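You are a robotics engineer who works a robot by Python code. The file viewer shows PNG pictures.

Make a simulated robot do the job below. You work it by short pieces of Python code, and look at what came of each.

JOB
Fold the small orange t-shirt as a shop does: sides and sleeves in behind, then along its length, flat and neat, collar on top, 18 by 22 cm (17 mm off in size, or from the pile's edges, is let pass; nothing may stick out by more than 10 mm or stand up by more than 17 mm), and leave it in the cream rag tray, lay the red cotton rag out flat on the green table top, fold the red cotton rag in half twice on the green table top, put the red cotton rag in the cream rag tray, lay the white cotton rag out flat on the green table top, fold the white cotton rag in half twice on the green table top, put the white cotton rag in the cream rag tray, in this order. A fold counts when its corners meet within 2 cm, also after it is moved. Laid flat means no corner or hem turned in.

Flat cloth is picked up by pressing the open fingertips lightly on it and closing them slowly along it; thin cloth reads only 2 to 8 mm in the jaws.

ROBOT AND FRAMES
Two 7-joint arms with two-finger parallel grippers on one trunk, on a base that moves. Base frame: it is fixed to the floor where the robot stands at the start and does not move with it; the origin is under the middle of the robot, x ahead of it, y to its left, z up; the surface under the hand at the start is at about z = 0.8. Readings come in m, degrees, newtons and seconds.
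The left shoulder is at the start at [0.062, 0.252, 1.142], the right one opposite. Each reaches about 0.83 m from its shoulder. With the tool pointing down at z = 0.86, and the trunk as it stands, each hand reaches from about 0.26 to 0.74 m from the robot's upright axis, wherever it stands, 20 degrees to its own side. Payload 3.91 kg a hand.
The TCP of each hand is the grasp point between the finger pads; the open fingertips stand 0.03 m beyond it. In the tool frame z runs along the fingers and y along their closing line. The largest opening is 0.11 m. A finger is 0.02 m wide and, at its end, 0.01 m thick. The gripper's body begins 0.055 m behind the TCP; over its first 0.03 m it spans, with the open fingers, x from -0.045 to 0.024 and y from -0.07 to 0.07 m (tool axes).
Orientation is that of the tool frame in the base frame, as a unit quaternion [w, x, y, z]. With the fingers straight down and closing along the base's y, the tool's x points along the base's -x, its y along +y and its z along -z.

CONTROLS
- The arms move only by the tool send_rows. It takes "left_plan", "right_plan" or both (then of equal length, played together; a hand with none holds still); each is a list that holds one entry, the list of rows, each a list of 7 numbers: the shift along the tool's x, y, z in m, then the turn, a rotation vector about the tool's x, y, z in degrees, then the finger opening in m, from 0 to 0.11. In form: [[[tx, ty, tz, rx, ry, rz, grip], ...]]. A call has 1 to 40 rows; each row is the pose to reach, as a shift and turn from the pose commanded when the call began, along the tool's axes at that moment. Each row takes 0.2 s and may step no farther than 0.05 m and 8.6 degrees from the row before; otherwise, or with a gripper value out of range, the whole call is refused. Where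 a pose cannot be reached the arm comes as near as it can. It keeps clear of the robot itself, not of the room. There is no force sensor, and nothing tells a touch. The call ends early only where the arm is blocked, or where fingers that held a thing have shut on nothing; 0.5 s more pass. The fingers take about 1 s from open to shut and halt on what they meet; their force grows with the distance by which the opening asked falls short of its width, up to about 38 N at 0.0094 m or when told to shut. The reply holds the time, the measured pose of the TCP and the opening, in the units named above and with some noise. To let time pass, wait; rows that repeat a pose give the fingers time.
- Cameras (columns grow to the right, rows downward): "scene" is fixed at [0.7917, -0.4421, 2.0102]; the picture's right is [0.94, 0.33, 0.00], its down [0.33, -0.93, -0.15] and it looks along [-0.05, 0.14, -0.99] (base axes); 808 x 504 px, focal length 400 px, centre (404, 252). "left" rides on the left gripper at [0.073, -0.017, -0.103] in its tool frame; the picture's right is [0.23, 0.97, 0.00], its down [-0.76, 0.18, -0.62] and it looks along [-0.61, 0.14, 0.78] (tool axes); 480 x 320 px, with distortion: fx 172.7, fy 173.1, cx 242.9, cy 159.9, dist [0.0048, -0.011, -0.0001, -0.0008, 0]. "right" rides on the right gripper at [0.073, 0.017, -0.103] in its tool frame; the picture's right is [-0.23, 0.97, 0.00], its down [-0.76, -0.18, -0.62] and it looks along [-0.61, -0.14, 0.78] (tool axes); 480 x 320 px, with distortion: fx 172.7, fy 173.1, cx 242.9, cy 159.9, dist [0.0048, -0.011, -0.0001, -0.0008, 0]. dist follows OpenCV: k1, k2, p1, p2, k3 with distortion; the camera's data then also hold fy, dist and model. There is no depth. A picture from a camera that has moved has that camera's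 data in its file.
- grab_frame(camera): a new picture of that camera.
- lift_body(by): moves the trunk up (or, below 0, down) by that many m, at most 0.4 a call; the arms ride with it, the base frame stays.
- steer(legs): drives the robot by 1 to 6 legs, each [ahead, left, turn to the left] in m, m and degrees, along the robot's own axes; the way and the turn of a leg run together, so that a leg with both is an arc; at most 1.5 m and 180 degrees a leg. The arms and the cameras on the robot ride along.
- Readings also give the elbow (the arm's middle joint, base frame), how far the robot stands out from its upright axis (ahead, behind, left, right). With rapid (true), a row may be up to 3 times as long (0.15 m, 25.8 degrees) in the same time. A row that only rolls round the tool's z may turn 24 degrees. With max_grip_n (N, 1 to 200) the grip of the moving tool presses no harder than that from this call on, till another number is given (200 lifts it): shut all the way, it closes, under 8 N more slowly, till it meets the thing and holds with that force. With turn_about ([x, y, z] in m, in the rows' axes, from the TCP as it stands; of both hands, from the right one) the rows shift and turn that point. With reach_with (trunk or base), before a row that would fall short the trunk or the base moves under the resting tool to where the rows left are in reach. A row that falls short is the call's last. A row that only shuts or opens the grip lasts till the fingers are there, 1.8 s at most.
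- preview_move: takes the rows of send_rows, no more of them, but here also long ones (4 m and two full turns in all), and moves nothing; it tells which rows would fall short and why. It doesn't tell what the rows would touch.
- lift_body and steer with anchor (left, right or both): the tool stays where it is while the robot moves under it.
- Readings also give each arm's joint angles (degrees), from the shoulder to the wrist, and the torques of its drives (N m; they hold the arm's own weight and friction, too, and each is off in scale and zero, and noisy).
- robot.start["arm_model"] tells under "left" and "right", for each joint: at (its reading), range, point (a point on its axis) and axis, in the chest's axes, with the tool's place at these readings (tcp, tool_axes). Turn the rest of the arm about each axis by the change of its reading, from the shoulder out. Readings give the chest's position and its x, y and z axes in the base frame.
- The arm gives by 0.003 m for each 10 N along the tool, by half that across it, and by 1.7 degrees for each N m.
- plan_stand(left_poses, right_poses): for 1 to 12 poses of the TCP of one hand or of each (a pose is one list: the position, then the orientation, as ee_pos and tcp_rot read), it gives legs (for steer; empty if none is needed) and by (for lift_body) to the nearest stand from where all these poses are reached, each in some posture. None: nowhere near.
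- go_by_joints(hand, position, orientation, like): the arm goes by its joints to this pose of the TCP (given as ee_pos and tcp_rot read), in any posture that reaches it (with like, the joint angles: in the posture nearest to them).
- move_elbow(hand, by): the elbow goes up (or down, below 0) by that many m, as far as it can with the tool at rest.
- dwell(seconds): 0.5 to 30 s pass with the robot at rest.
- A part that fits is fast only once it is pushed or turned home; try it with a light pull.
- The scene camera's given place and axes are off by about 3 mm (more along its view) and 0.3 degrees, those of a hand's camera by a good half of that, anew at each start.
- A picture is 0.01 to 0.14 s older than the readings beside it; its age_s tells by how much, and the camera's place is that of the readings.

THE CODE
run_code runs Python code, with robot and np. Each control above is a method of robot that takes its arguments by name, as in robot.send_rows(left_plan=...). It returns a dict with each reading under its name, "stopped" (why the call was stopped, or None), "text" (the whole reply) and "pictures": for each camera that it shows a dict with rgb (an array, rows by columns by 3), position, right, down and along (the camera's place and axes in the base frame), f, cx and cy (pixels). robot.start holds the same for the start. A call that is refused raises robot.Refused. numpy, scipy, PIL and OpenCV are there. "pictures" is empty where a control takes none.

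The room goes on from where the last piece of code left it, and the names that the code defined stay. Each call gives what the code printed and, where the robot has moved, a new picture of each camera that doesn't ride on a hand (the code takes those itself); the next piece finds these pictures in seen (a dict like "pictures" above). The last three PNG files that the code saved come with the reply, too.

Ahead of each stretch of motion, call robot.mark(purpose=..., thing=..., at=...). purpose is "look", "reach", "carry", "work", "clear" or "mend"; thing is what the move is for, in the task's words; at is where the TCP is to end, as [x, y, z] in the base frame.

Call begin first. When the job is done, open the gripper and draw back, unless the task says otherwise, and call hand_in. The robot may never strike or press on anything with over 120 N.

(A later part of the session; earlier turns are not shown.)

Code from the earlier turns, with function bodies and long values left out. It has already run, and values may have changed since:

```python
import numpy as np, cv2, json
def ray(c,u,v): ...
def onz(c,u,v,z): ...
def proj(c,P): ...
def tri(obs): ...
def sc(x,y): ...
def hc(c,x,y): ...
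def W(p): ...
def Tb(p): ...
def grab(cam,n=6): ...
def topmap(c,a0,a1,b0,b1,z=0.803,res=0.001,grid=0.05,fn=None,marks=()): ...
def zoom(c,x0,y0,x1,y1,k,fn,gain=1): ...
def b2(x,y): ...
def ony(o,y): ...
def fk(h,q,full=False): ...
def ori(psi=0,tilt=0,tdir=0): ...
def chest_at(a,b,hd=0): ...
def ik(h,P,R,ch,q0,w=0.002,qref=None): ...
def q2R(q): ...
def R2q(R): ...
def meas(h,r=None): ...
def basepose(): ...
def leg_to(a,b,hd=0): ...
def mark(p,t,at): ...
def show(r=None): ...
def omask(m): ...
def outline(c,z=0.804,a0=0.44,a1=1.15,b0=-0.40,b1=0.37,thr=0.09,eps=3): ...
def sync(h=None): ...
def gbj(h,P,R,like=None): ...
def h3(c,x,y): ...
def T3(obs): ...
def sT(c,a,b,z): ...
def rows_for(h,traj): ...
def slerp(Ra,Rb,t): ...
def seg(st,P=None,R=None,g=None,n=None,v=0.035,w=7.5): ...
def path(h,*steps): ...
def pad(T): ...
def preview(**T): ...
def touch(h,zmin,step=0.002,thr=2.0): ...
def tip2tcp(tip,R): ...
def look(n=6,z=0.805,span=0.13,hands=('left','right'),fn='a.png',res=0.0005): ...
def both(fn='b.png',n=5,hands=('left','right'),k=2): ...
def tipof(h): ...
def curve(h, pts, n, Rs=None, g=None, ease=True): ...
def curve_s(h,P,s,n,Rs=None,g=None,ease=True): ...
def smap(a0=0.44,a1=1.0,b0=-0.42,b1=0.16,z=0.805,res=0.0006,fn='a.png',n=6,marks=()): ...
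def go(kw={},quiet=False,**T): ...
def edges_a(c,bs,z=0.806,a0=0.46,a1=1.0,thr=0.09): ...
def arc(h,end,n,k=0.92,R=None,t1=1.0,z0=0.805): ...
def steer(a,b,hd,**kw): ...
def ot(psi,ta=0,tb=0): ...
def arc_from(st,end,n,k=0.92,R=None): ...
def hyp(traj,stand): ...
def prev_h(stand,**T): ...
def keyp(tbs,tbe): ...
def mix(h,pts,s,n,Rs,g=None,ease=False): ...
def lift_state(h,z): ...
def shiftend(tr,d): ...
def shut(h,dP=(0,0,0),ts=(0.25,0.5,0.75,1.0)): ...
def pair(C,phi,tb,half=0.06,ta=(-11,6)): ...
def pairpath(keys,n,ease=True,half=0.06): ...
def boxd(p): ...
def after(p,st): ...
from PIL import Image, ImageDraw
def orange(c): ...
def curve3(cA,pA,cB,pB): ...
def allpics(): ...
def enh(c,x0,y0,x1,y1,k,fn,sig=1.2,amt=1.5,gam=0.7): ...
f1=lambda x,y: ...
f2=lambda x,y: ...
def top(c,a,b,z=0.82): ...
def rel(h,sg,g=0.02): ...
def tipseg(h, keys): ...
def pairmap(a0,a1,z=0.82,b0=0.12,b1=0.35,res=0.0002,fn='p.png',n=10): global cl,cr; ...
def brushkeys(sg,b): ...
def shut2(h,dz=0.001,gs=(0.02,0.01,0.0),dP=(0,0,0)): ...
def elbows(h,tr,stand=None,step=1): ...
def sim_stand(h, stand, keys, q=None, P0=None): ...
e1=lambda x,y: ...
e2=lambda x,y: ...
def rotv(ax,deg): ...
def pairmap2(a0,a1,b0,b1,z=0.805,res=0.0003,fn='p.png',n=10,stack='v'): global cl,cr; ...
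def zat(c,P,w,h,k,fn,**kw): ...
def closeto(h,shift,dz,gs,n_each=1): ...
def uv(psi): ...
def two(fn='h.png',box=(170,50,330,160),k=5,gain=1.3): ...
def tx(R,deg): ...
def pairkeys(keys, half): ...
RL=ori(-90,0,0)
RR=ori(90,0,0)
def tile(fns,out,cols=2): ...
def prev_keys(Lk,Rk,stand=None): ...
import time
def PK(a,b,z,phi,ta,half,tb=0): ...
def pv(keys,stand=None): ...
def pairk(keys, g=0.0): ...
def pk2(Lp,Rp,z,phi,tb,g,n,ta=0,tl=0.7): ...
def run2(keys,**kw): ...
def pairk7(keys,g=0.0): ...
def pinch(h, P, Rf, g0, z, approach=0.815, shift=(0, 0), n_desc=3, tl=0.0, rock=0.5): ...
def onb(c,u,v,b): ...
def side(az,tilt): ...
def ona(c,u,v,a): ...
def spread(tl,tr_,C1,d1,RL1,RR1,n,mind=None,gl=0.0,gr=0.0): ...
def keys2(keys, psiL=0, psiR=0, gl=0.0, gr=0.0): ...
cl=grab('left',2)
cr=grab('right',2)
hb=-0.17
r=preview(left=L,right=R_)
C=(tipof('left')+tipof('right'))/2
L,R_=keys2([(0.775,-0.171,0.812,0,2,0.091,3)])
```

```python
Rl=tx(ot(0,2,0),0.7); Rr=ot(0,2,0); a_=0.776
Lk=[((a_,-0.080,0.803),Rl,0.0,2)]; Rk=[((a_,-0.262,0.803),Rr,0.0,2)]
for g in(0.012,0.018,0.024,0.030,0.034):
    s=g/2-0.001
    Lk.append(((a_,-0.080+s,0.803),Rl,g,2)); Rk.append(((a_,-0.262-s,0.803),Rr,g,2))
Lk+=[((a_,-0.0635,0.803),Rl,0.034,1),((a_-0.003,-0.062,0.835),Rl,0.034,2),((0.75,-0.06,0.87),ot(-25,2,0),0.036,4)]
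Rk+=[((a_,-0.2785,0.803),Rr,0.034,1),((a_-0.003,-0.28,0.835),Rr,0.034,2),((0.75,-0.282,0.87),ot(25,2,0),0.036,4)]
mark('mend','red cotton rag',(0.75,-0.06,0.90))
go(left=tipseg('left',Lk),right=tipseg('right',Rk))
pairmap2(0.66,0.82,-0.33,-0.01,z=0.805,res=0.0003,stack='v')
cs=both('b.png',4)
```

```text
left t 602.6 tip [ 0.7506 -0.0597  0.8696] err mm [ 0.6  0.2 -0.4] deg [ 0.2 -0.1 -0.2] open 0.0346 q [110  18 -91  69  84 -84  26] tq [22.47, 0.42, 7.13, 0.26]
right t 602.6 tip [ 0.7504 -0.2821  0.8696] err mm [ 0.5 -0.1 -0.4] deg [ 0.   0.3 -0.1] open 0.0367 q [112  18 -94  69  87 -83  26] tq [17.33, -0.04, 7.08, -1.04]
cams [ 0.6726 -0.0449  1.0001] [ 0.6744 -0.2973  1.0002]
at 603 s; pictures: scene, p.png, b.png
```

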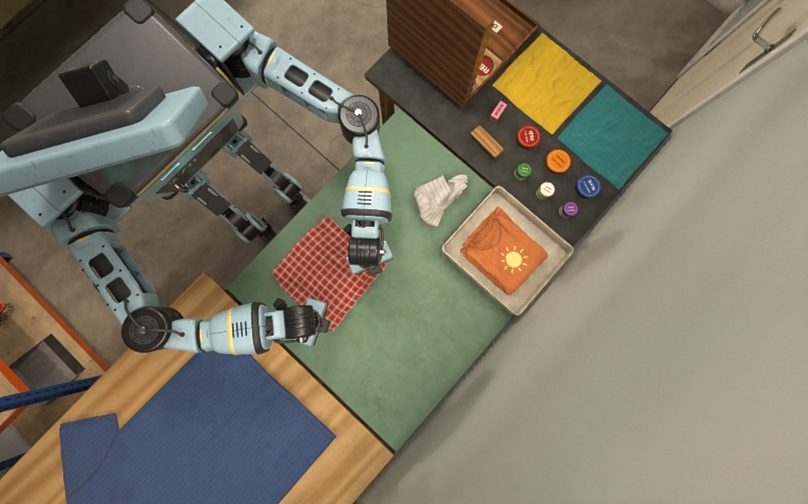

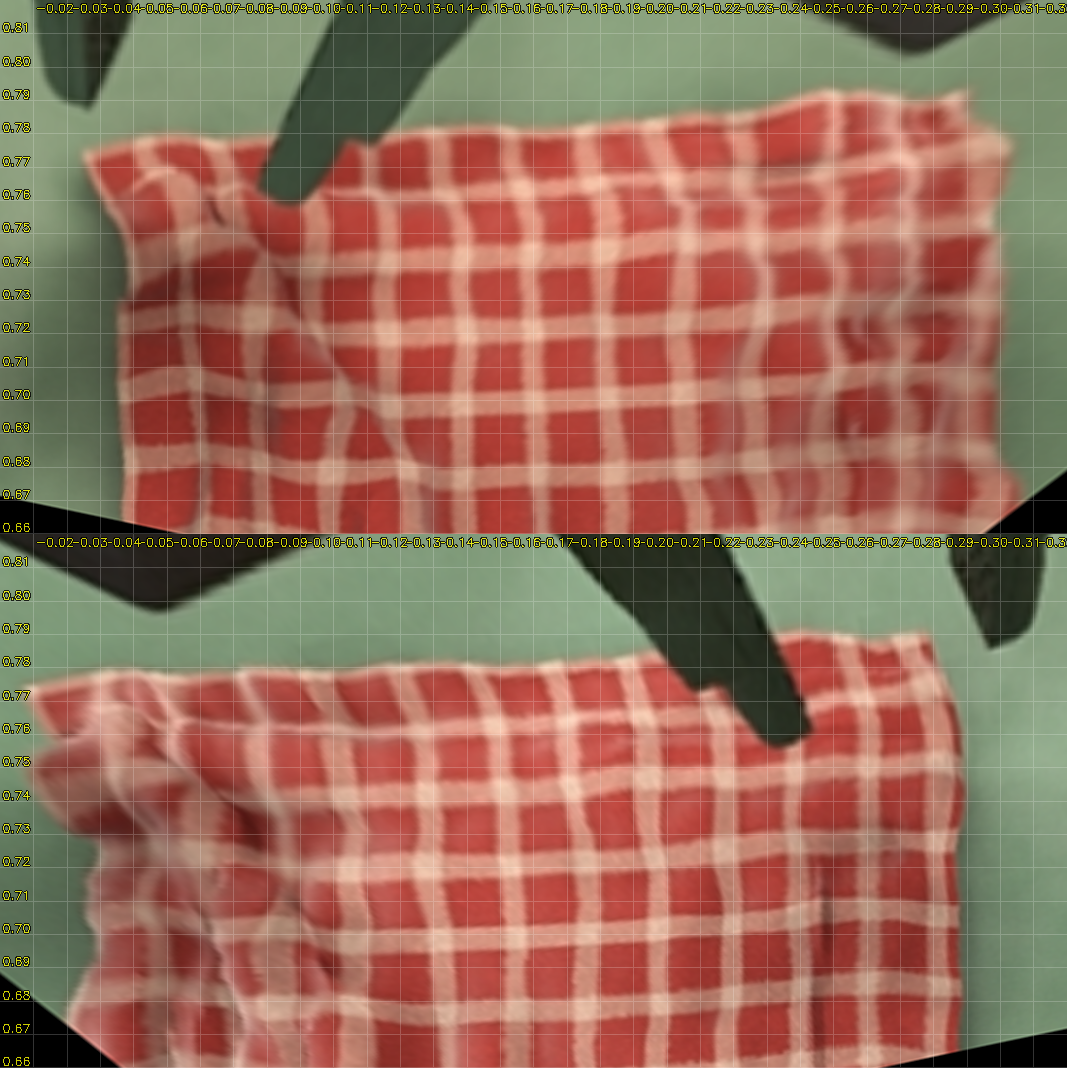

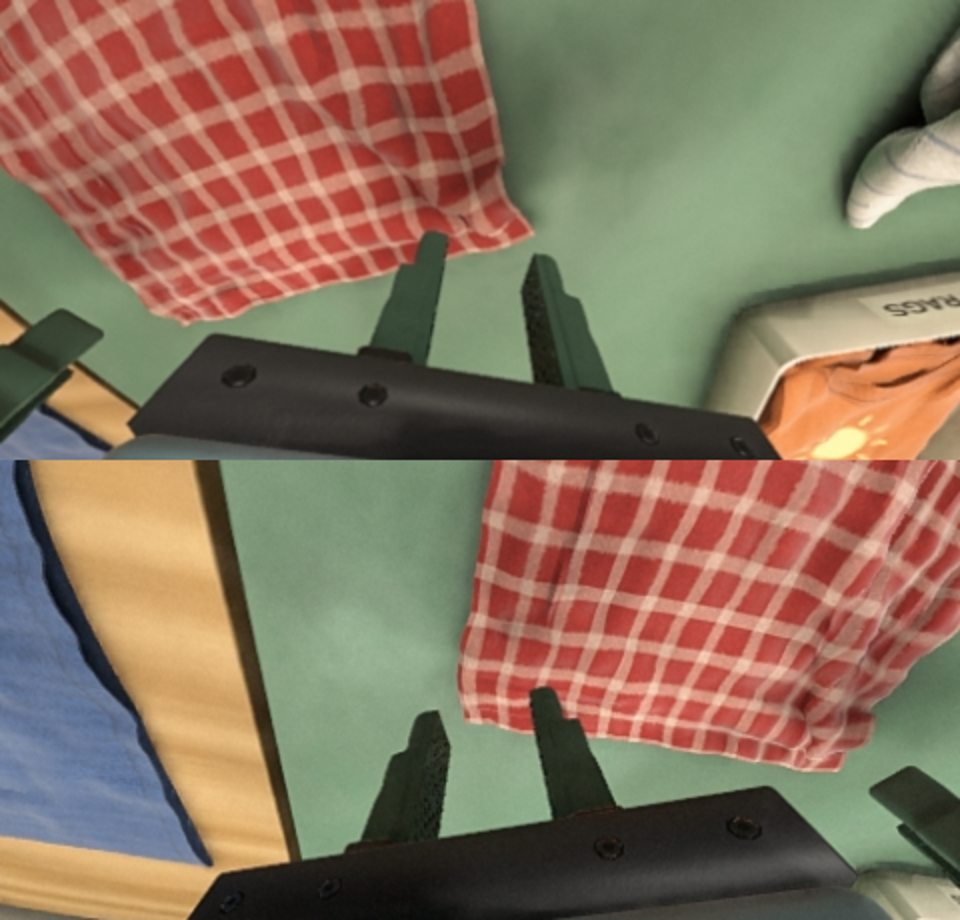

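```python
mark('reach','red cotton rag',(0.65,-0.058,0.875))
L=tipseg('left',[((0.68,-0.055,0.865),ot(-70,0,0),0.036,6),((0.655,-0.055,0.848),tx(RL,0.7),0.036,4)])
R_=tipseg('right',[((0.68,-0.285,0.865),ot(70,0,0),0.036,6),((0.655,-0.287,0.848),RR,0.036,4)])
go(left=L,right=R_)
pairmap2(0.49,0.82,-0.33,-0.01,z=0.805,res=0.0004,stack='h')
zat(cl,(0.54,-0.055,0.805),70,50,10,'t0.png'); zat(cl,(0.755,-0.05,0.805),70,50,10,'t1.png'); zat(cr,(0.54,-0.29,0.805),70,50,10,'t2.png'); zat(cr,(0.77,-0.285,0.805),70,50,10,'t3.png')
tile(['t0.png','t1.png','t2.png','t3.png'],'h.png')
```

```text
left t 605.0 tip [ 0.6555 -0.0545  0.8473] err mm [ 0.5  0.3 -0.7] deg [ 0.3  0.  -0.2] open 0.0346 q [109  28 -94  94  84 -84 -24] tq [19.16, 1.36, 8.16, 1.2]
right t 605.0 tip [ 0.6552 -0.2871  0.8471] err mm [-0.1 -0.1 -0.9] deg [ 0.  -0.4  0.3] open 0.0367 q [112  28 -98  95  85 -80 -23] tq [14.61, -0.11, 7.83, -0.52]
cams [0.6396 0.0172 0.9809] [ 0.6384 -0.3596  0.98  ]
t0.png 94 61 10
t1.png 296 102 10
t2.png 325 58 10
t3.png 112 109 10
at 605 s; pictures: scene, p.png, h.png
```

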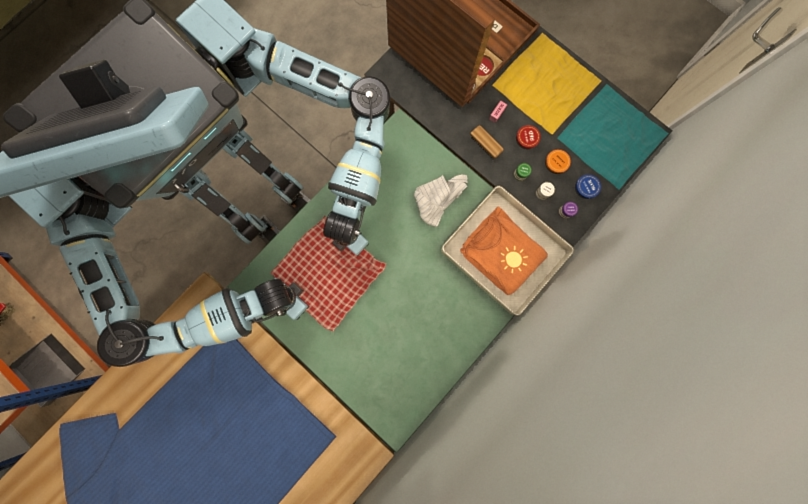

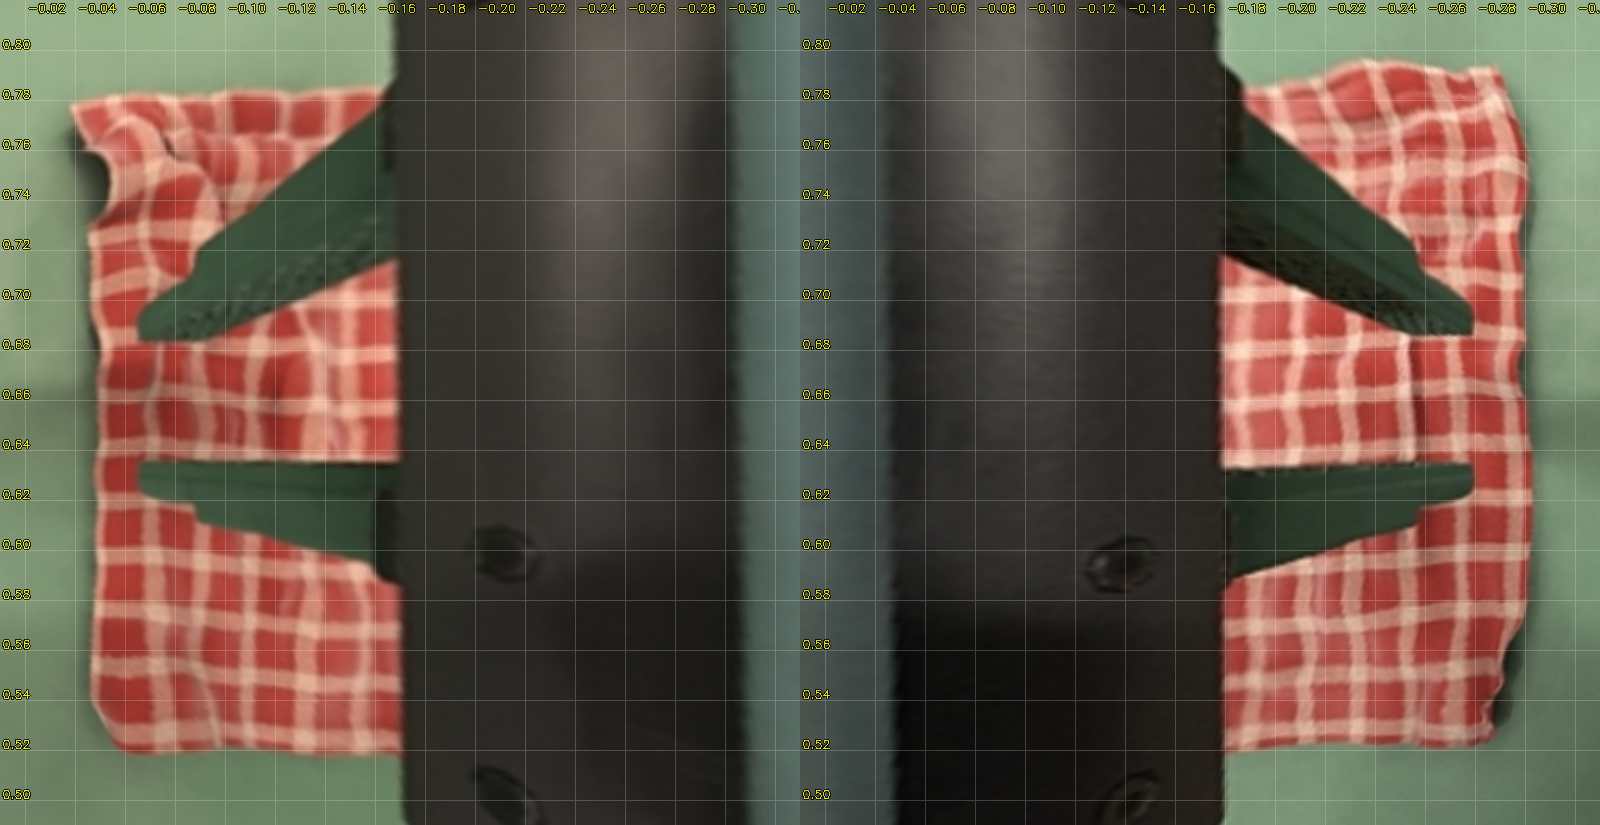

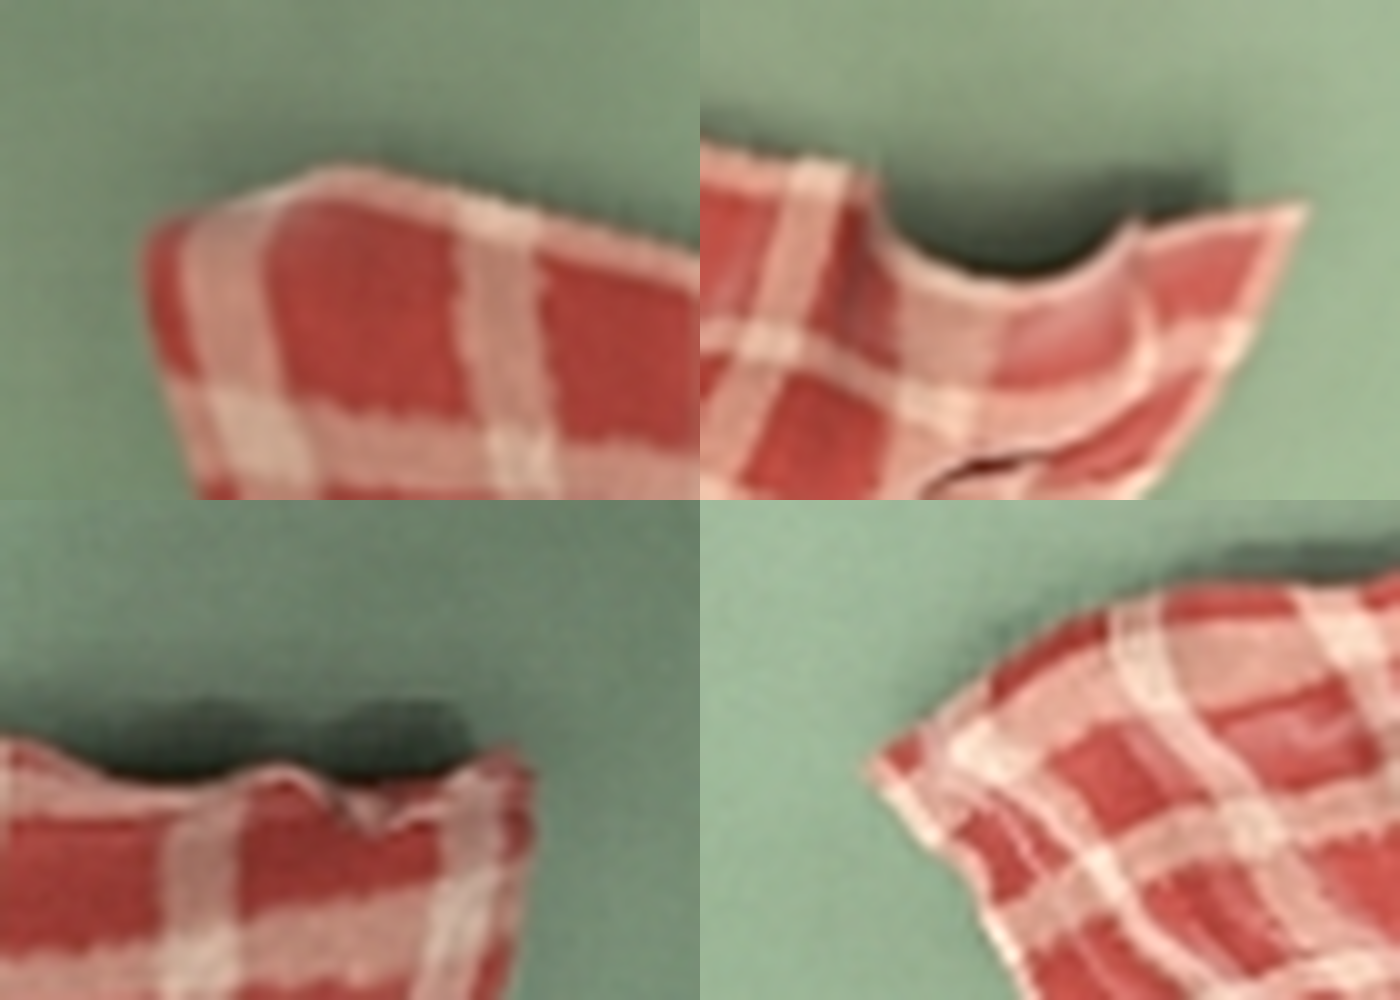

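```python
Rl=tx(RL,0.9)
mark('mend','red cotton rag',(0.752,-0.054,0.833))
Lk=[((0.72,-0.054,0.845),Rl,0.038,3),((0.745,-0.054,0.822),Rl,0.038,2),((0.745,-0.054,0.8025),Rl,0.038,3)]
for i,g in enumerate((0.043,0.048,0.053,0.058)): Lk.append(((0.745+0.0025*(i+1),-0.054,0.8025),Rl,g,2))
Lk+=[((0.755,-0.054,0.8025),Rl,0.058,1),((0.752,-0.054,0.825),Rl,0.058,2),((0.70,-0.056,0.85),Rl,0.04,3)]
go(left=tipseg('left',Lk))
cl=grab('left',8); topmap(cl,0.49,0.82,-0.16,-0.01,0.805,0.0004,0.02,'t0.png'); zat(cl,(0.755,-0.05,0.805),80,60,10,'t1.png'); tile(['t0.png','t1.png'],'h.png')
pv([(0.54,-0.168,0.83,0,-5,0.108),(0.454,-0.168,0.803,0,-5,0.108),(0.454,-0.168,0.803,0,0,0.108)])
```

```text
left t 609.9 tip [ 0.7009 -0.0551  0.8499] err mm [ 0.6  1.  -0.1] deg [-0.1 -0.4  0.1] open 0.0398 q [109  24 -93  81  85 -84 -32] tq [20.49, 0.31, 8.03, 0.86]
t1.png 253 87 10
every row is in reach
at 610 s; pictures: scene, h.png
```

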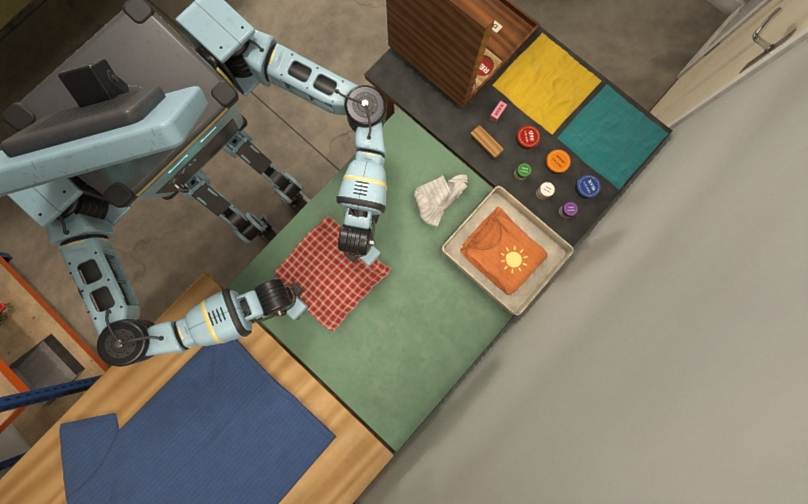

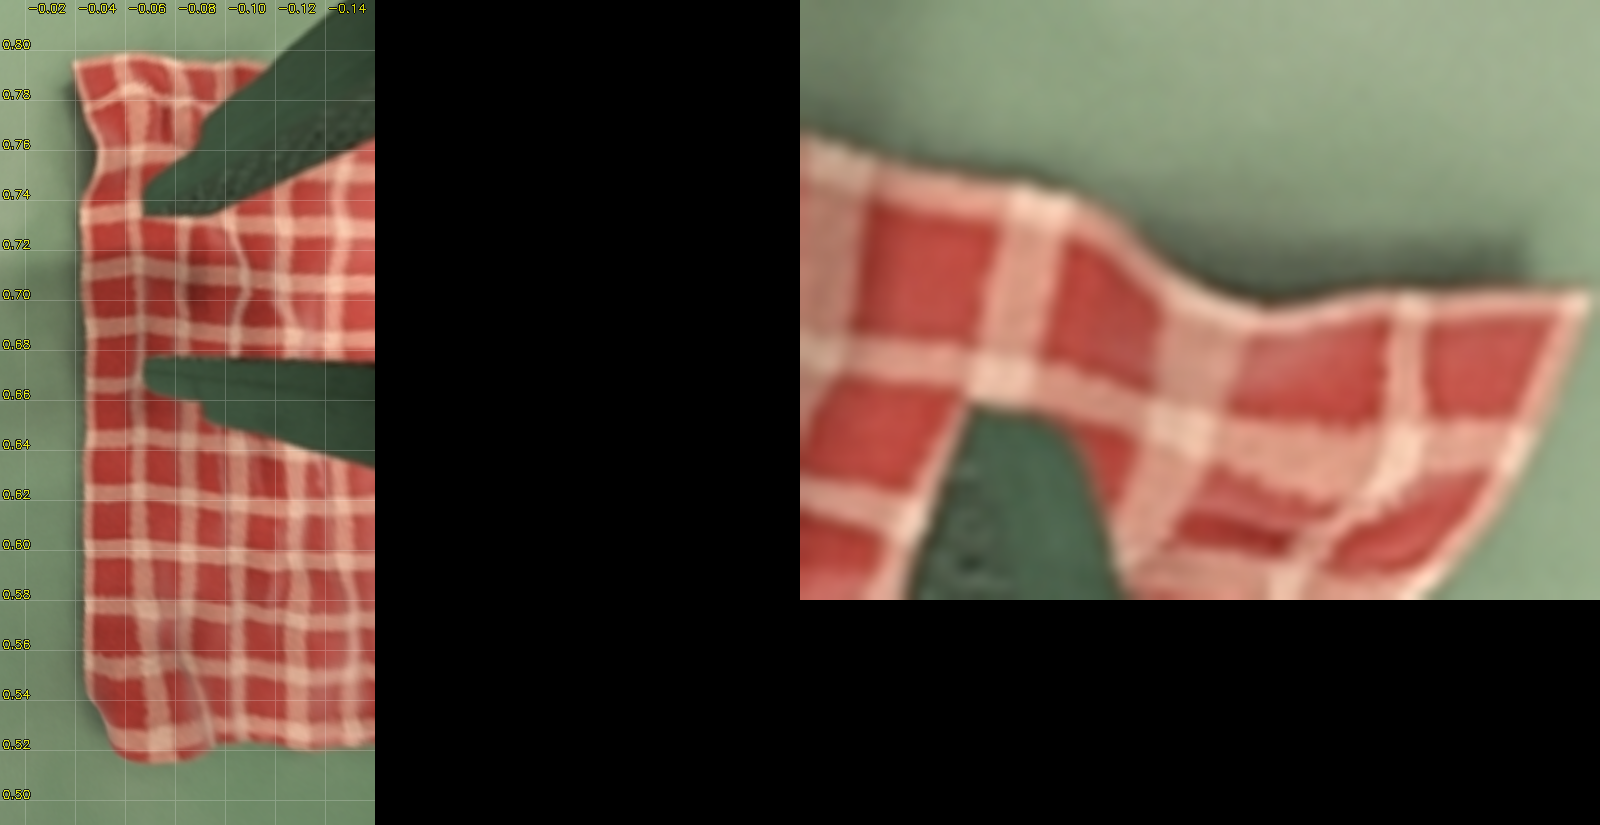

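```python
mark('mend','red cotton rag',(0.54,-0.064,0.865))
L=tipseg('left',[((0.60,-0.062,0.85),ot(-90,-2,0),0.025,3),((0.535,-0.066,0.84),ot(-90,-5,0),0.015,4)])
R_=tipseg('right',[((0.59,-0.28,0.85),ot(90,-2,0),0.025,3),((0.535,-0.272,0.84),ot(90,-5,0),0.015,4)])
go(left=L,right=R_)
cl=grab('left',10); cr=grab('right',10)
zat(cl,(0.535,-0.055,0.805),80,56,10,'t0.png'); zat(cr,(0.54,-0.29,0.805),80,56,10,'t2.png')
topmap(cl,0.50,0.58,-0.11,-0.02,0.805,0.00012,0.01,'t1.png'); topmap(cr,0.50,0.58,-0.32,-0.23,0.805,0.00012,0.01,'t3.png')
tile(['t0.png','t2.png','t1.png','t3.png'],'h.png'); print(Tb(cl['position']),Tb(cr['position']))
```

```text
left t 611.8 tip [ 0.5356 -0.0656  0.8397] err mm [ 0.5  0.5 -0.3] deg [-0.1 -0.1  0. ] open 0.0142 q [108  32 -97 116  84 -84  -6] tq [17.31, 1.33, 7.53, 1.72]
right t 611.8 tip [ 0.5358 -0.2719  0.8398] err mm [ 0.6  0.1 -0.2] deg [ 0.1 -0.3  0.1] open 0.0156 q [110  32 -99 116  85 -82  -6] tq [12.36, 0.13, 7.21, 0.09]
t0.png 208 77 10
t2.png 191 71 10
[0.5293 0.0069 0.9735] [ 0.5308 -0.3444  0.9736]
at 612 s; pictures: scene, h.png
```

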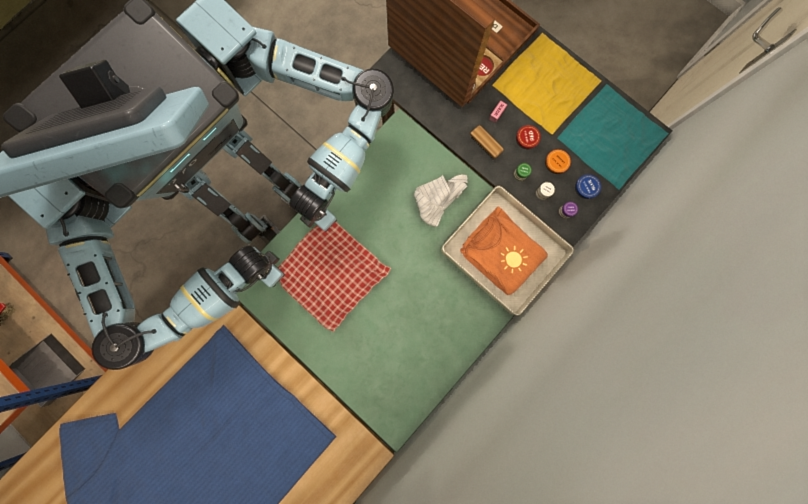

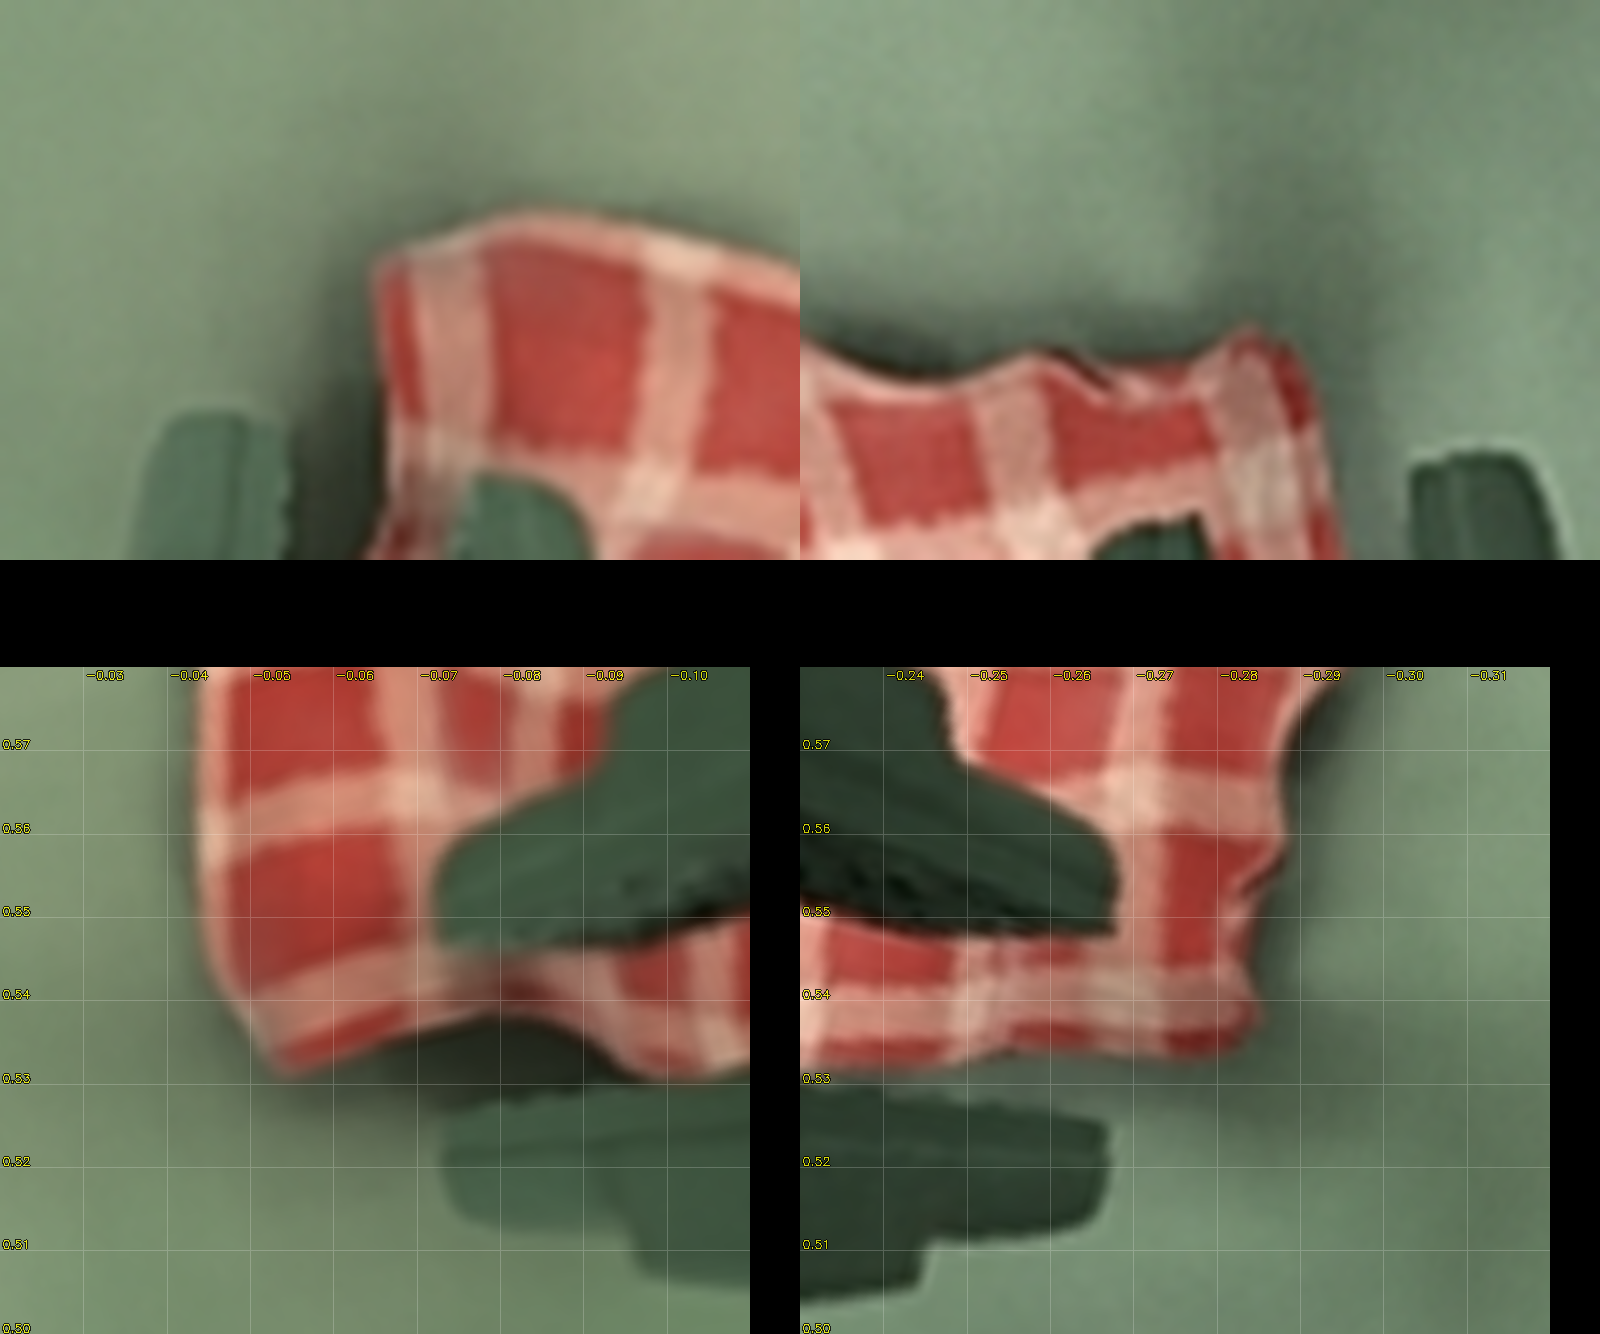

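```python
Rl=tx(RL,0.7)
mark('mend','red cotton rag',(0.545,-0.055,0.834))
Lk=[((0.543,-0.098,0.82),Rl,0.004,3),((0.543,-0.10,0.8033),Rl,0.004,3),((0.543,-0.053,0.8033),Rl,0.004,7),((0.543,-0.053,0.8033),Rl,0.004,1),((0.55,-0.053,0.83),Rl,0.015,2),((0.62,-0.054,0.85),Rl,0.036,3),((0.66,-0.055,0.84),Rl,0.036,3)]
Rk=[((0.551,-0.252,0.82),RR,0.008,3),((0.551,-0.25,0.8033),RR,0.008,3),((0.551,-0.295,0.8033),RR,0.008,7),((0.551,-0.295,0.8033),RR,0.008,1),((0.555,-0.295,0.83),RR,0.015,2),((0.62,-0.29,0.85),RR,0.036,3),((0.66,-0.287,0.84),RR,0.036,3)]
go(left=tipseg('left',Lk),right=tipseg('right',Rk))
pairmap2(0.49,0.83,-0.33,-0.01,z=0.805,res=0.0004,stack='h')
c=smap(0.48,0.84,-0.36,0.02,z=0.805,res=0.0004,n=10)
```

```text
left t 616.9 tip [ 0.6601 -0.0551  0.8401] err mm [ 0.1 -0.1  0.1] deg [ 0. -0.  0.] open 0.0358 q [109  27 -95  92  84 -82 -25] tq [20.38, 1.14, 7.89, 1.12]
right t 616.9 tip [ 0.6602 -0.2864  0.8394] err mm [ 0.2  0.6 -0.6] deg [0.1 0.1 0.1] open 0.036 q [111  28 -98  92  85 -80 -25] tq [15.31, 0.95, 7.51, 0.21]
cams [0.6443 0.017  0.9735] [ 0.6446 -0.359   0.9723]
at 617 s; pictures: scene, p.png, a.png
```

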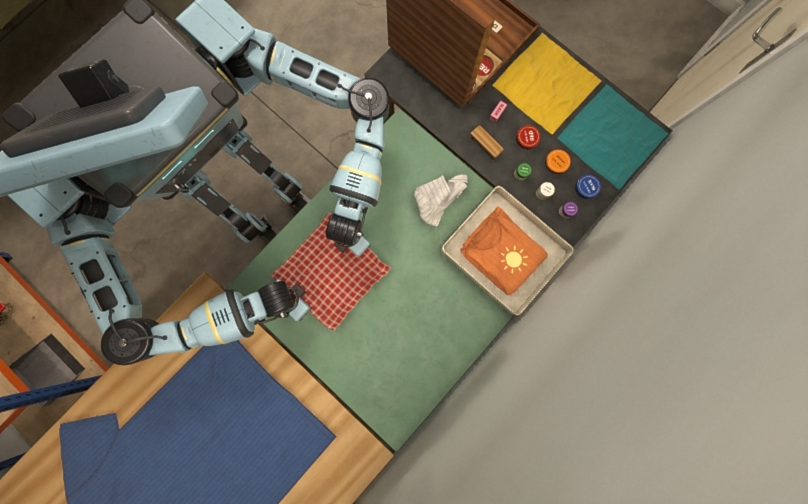

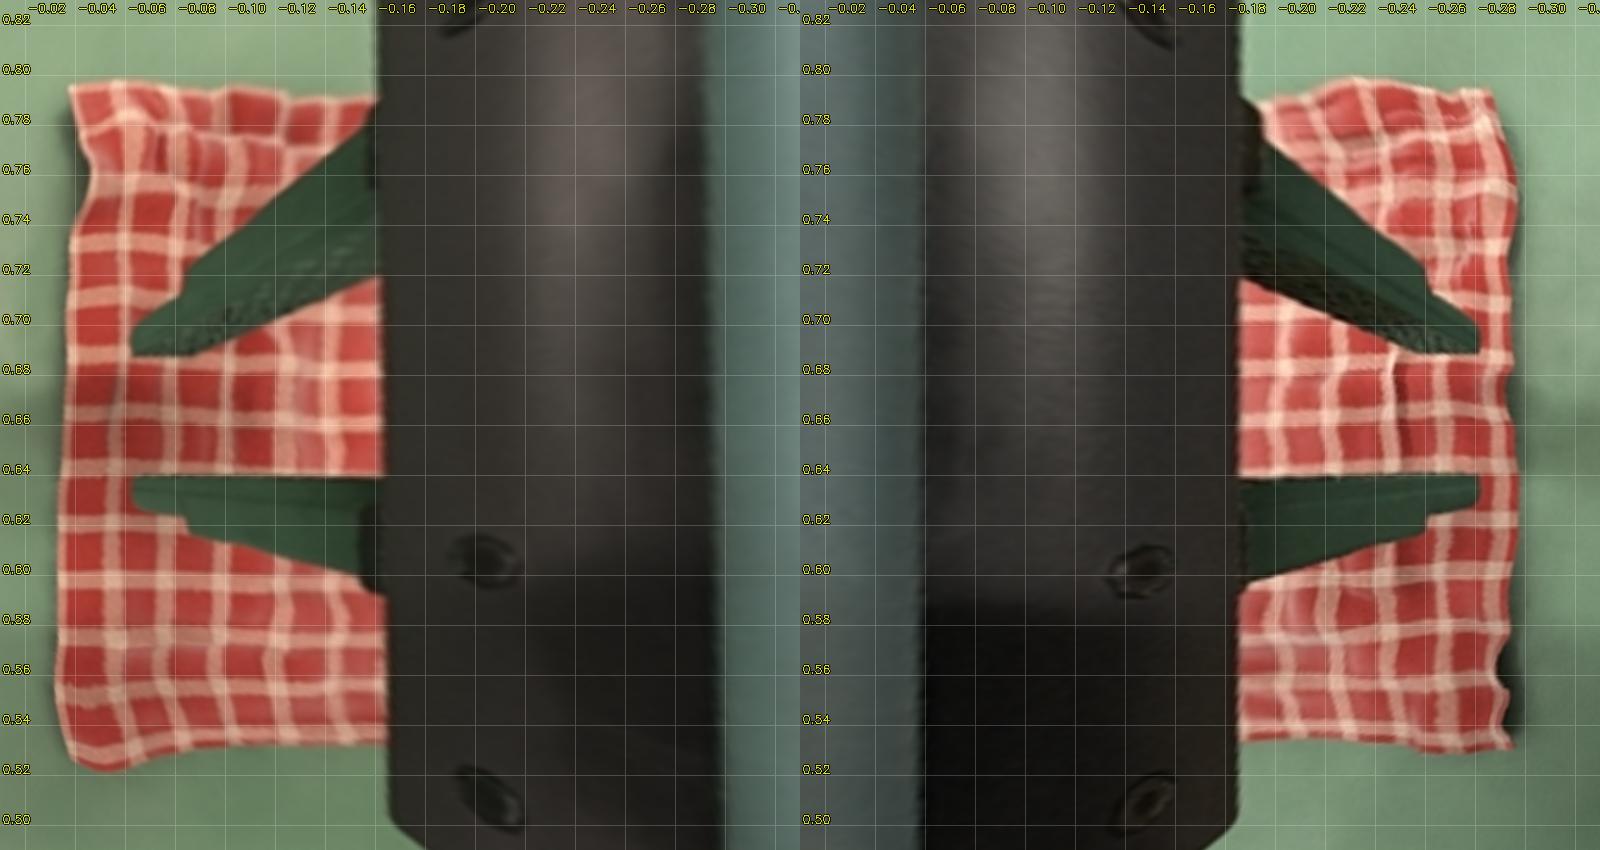

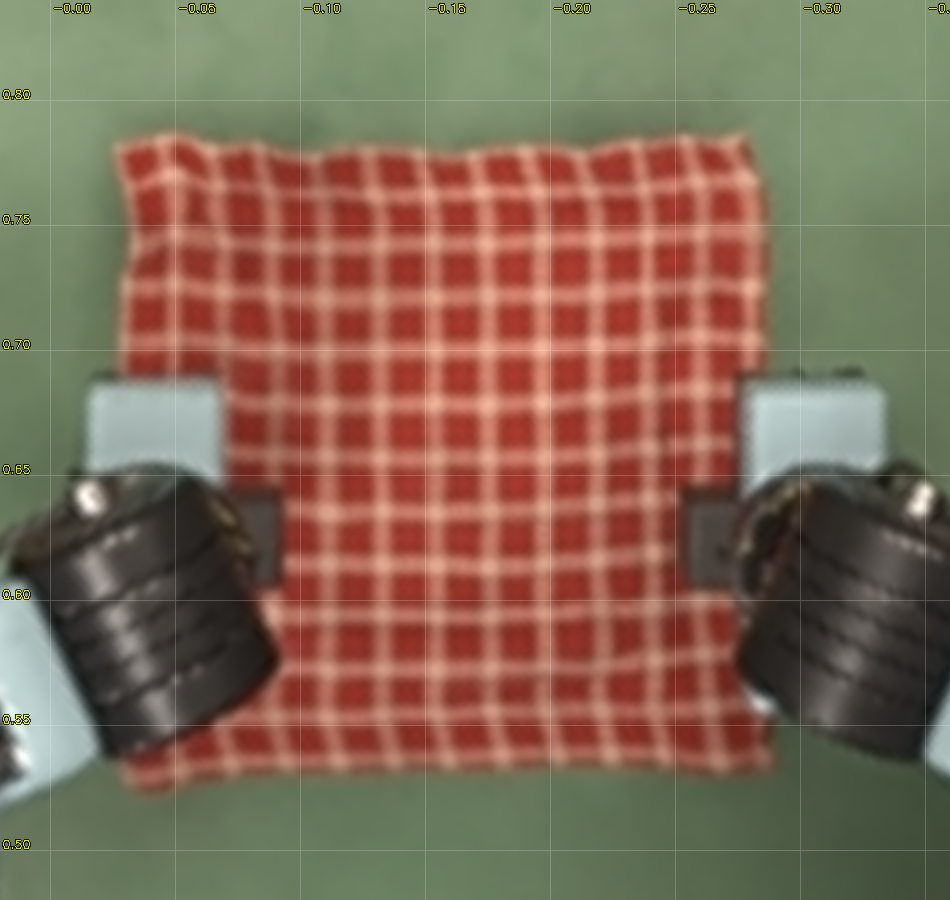

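```python
mark('reach','red cotton rag',(0.661,-0.049,0.833))
Lp=(0.6615,-0.0495);Rp=(0.6615,-0.2825)
ks=[pk2(Lp,Rp,0.813,0,2.5,0.036,2),pk2(Lp,Rp,0.802,0,2.5,0.036,3)]
ks+=[pk2(Lp,Rp,0.802,0,2.5-0.5*(i+1),g,1) for i,g in enumerate([0.030,0.024,0.018,0.012,0.0,0.0])]; ks.append(ks[-1])
run2(ks,kw=dict(max_grip_n=25))
pairmap2(0.49,0.83,-0.33,-0.01,z=0.806,res=0.0004,stack='h')
```

```text
left t 619.8 tip [ 0.6623 -0.0498  0.8042] err mm [ 0.7 -0.2  2.2] deg [-0.1 -0.3 -0.1] open 0.0019 q [107  27 -98  90  82 -79 -26] tq [16.91, 1.08, 5.72, 1.29]
right t 619.8 tip [ 0.6615 -0.2819  0.8038] err mm [0.2 0.5 1.8] deg [0.2 0.3 0. ] open 0.0019 q [ 108   26 -100   89   83  -77  -25] tq [13.84, 0.54, 6.17, -0.52]
cams [0.6458 0.0215 0.938 ] [ 0.6463 -0.3534  0.9372]
at 620 s; pictures: scene, p.png
```

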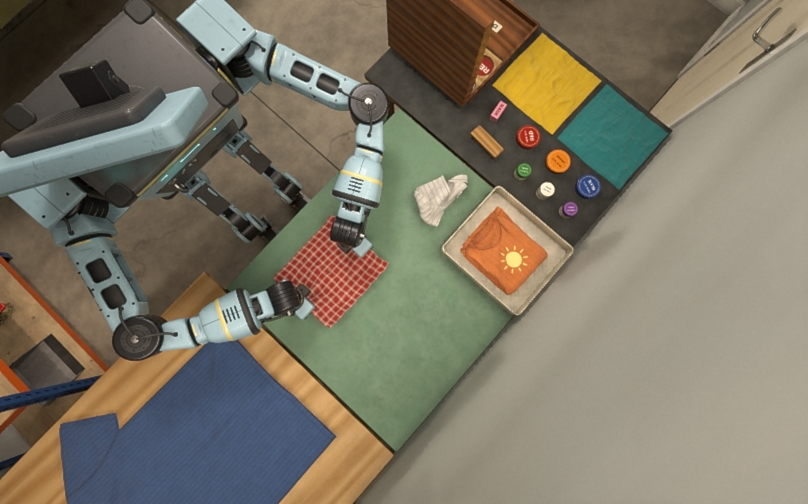

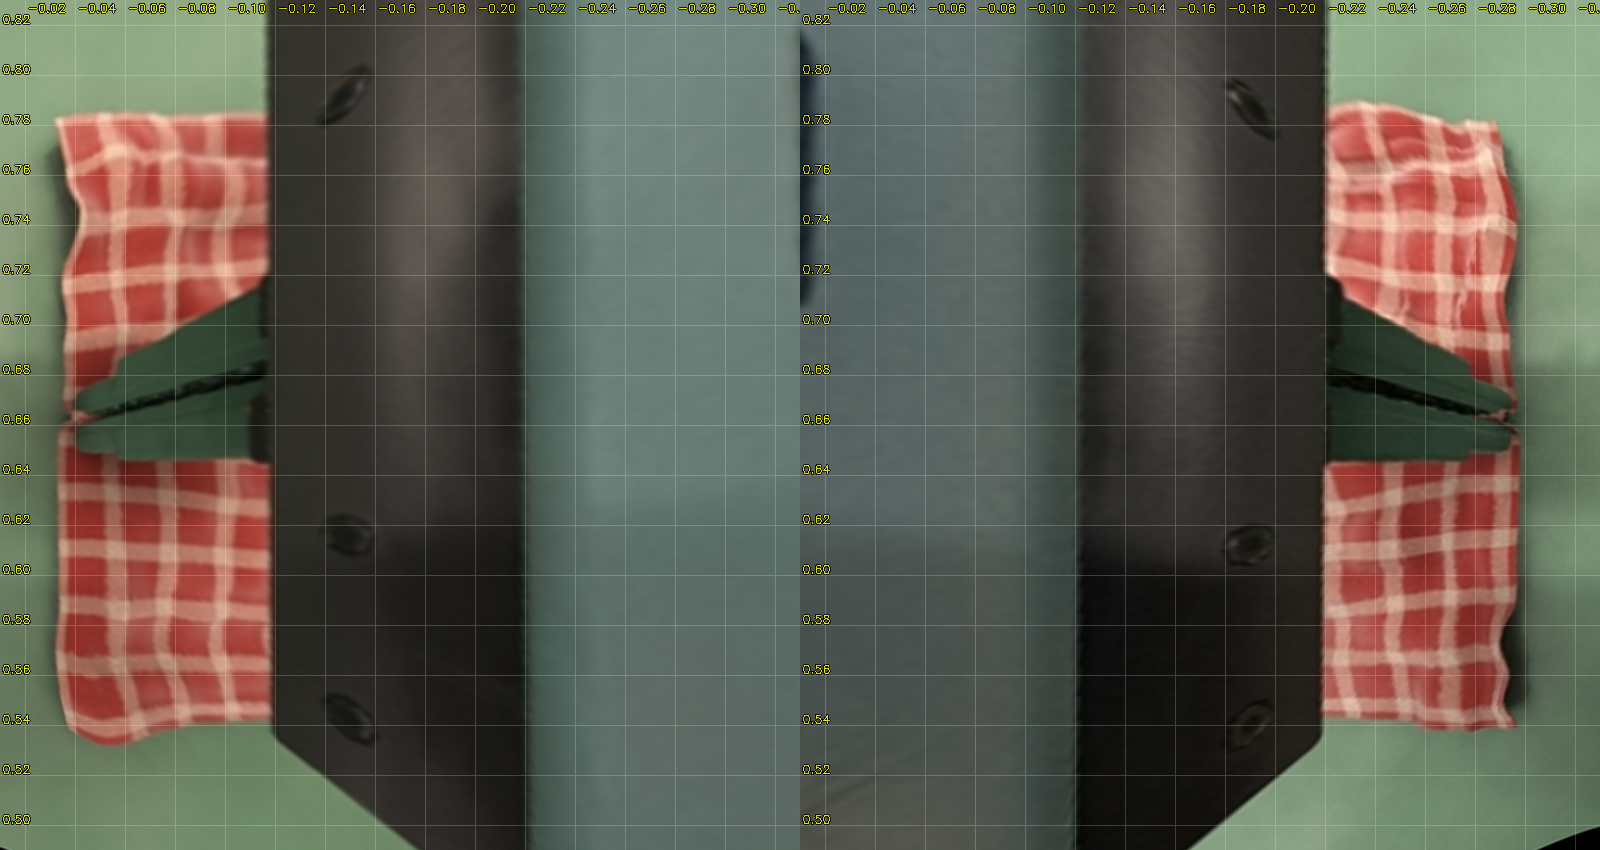

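```python
hb=-0.166; hf=0.117
mark('work','red cotton rag',(0.70,-0.049,0.838))
L,R_=pairk([(0.66,hb,0.815,0,0,hf,0,1),(0.645,hb,0.865,0,0,hf,0,2),(0.60,hb,0.925,0,0,hf,0,3),(0.555,hb,0.945,0,0,hf,0,3),(0.54,hb,0.945,0,-1,hf,0,2),(0.538,hb,0.942,0,-2,hf,0,2),
 (0.55,hb,0.928,0,-6,hf,0,1),(0.58,hb,0.916,0,-10,hf,0,1),(0.608,hb,0.903,0,-14,hf,0,1),(0.645,hb,0.868,0,-19,hf,0,3),(0.68,hb,0.832,0,-24,hf,0,3),(0.70,hb,0.812,0,-27,hf,0,3)])
r=preview(left=L,right=R_)
if 'every row' in r['text']:
    go(left=L,right=R_)
    cl=grab('left',12); cr=grab('right',12)
    fl=zat(cl,(0.62,-0.04,0.808),120,80,7,'l2.png'); fr=zat(cr,(0.62,-0.295,0.808),120,80,7,'r2.png'); tile(['l2.png','r2.png'],'h.png')
    pairmap2(0.54,0.75,-0.32,-0.01,z=0.808,res=0.0004,stack='h')
    c=smap(0.53,0.76,-0.33,0.01,z=0.807,res=0.0003)
```

```text
every row is in reach
left t 625.2 tip [ 0.7008 -0.049   0.8114] err mm [ 0.7  0.  -0.5] deg [-0.1 -0.2 -0.1] open 0.0019 q [ 104    5  -94   36  101 -100  -59] tq [22.78, 0.84, 3.99, 1.02]
right t 625.2 tip [ 0.7003 -0.2823  0.8116] err mm [ 0.3  0.7 -0.3] deg [-0.1 -0.2  0.1] open 0.0019 q [ 105    4  -96   34  103 -100  -59] tq [18.04, 0.08, 4.04, -0.53]
l2.png 113 47 7
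r2.png 252 44 7
cams [0.7452 0.0235 0.9377] [ 0.7463 -0.3543  0.938 ]
at 625 s; pictures: scene, h.png, p.png, a.png
```

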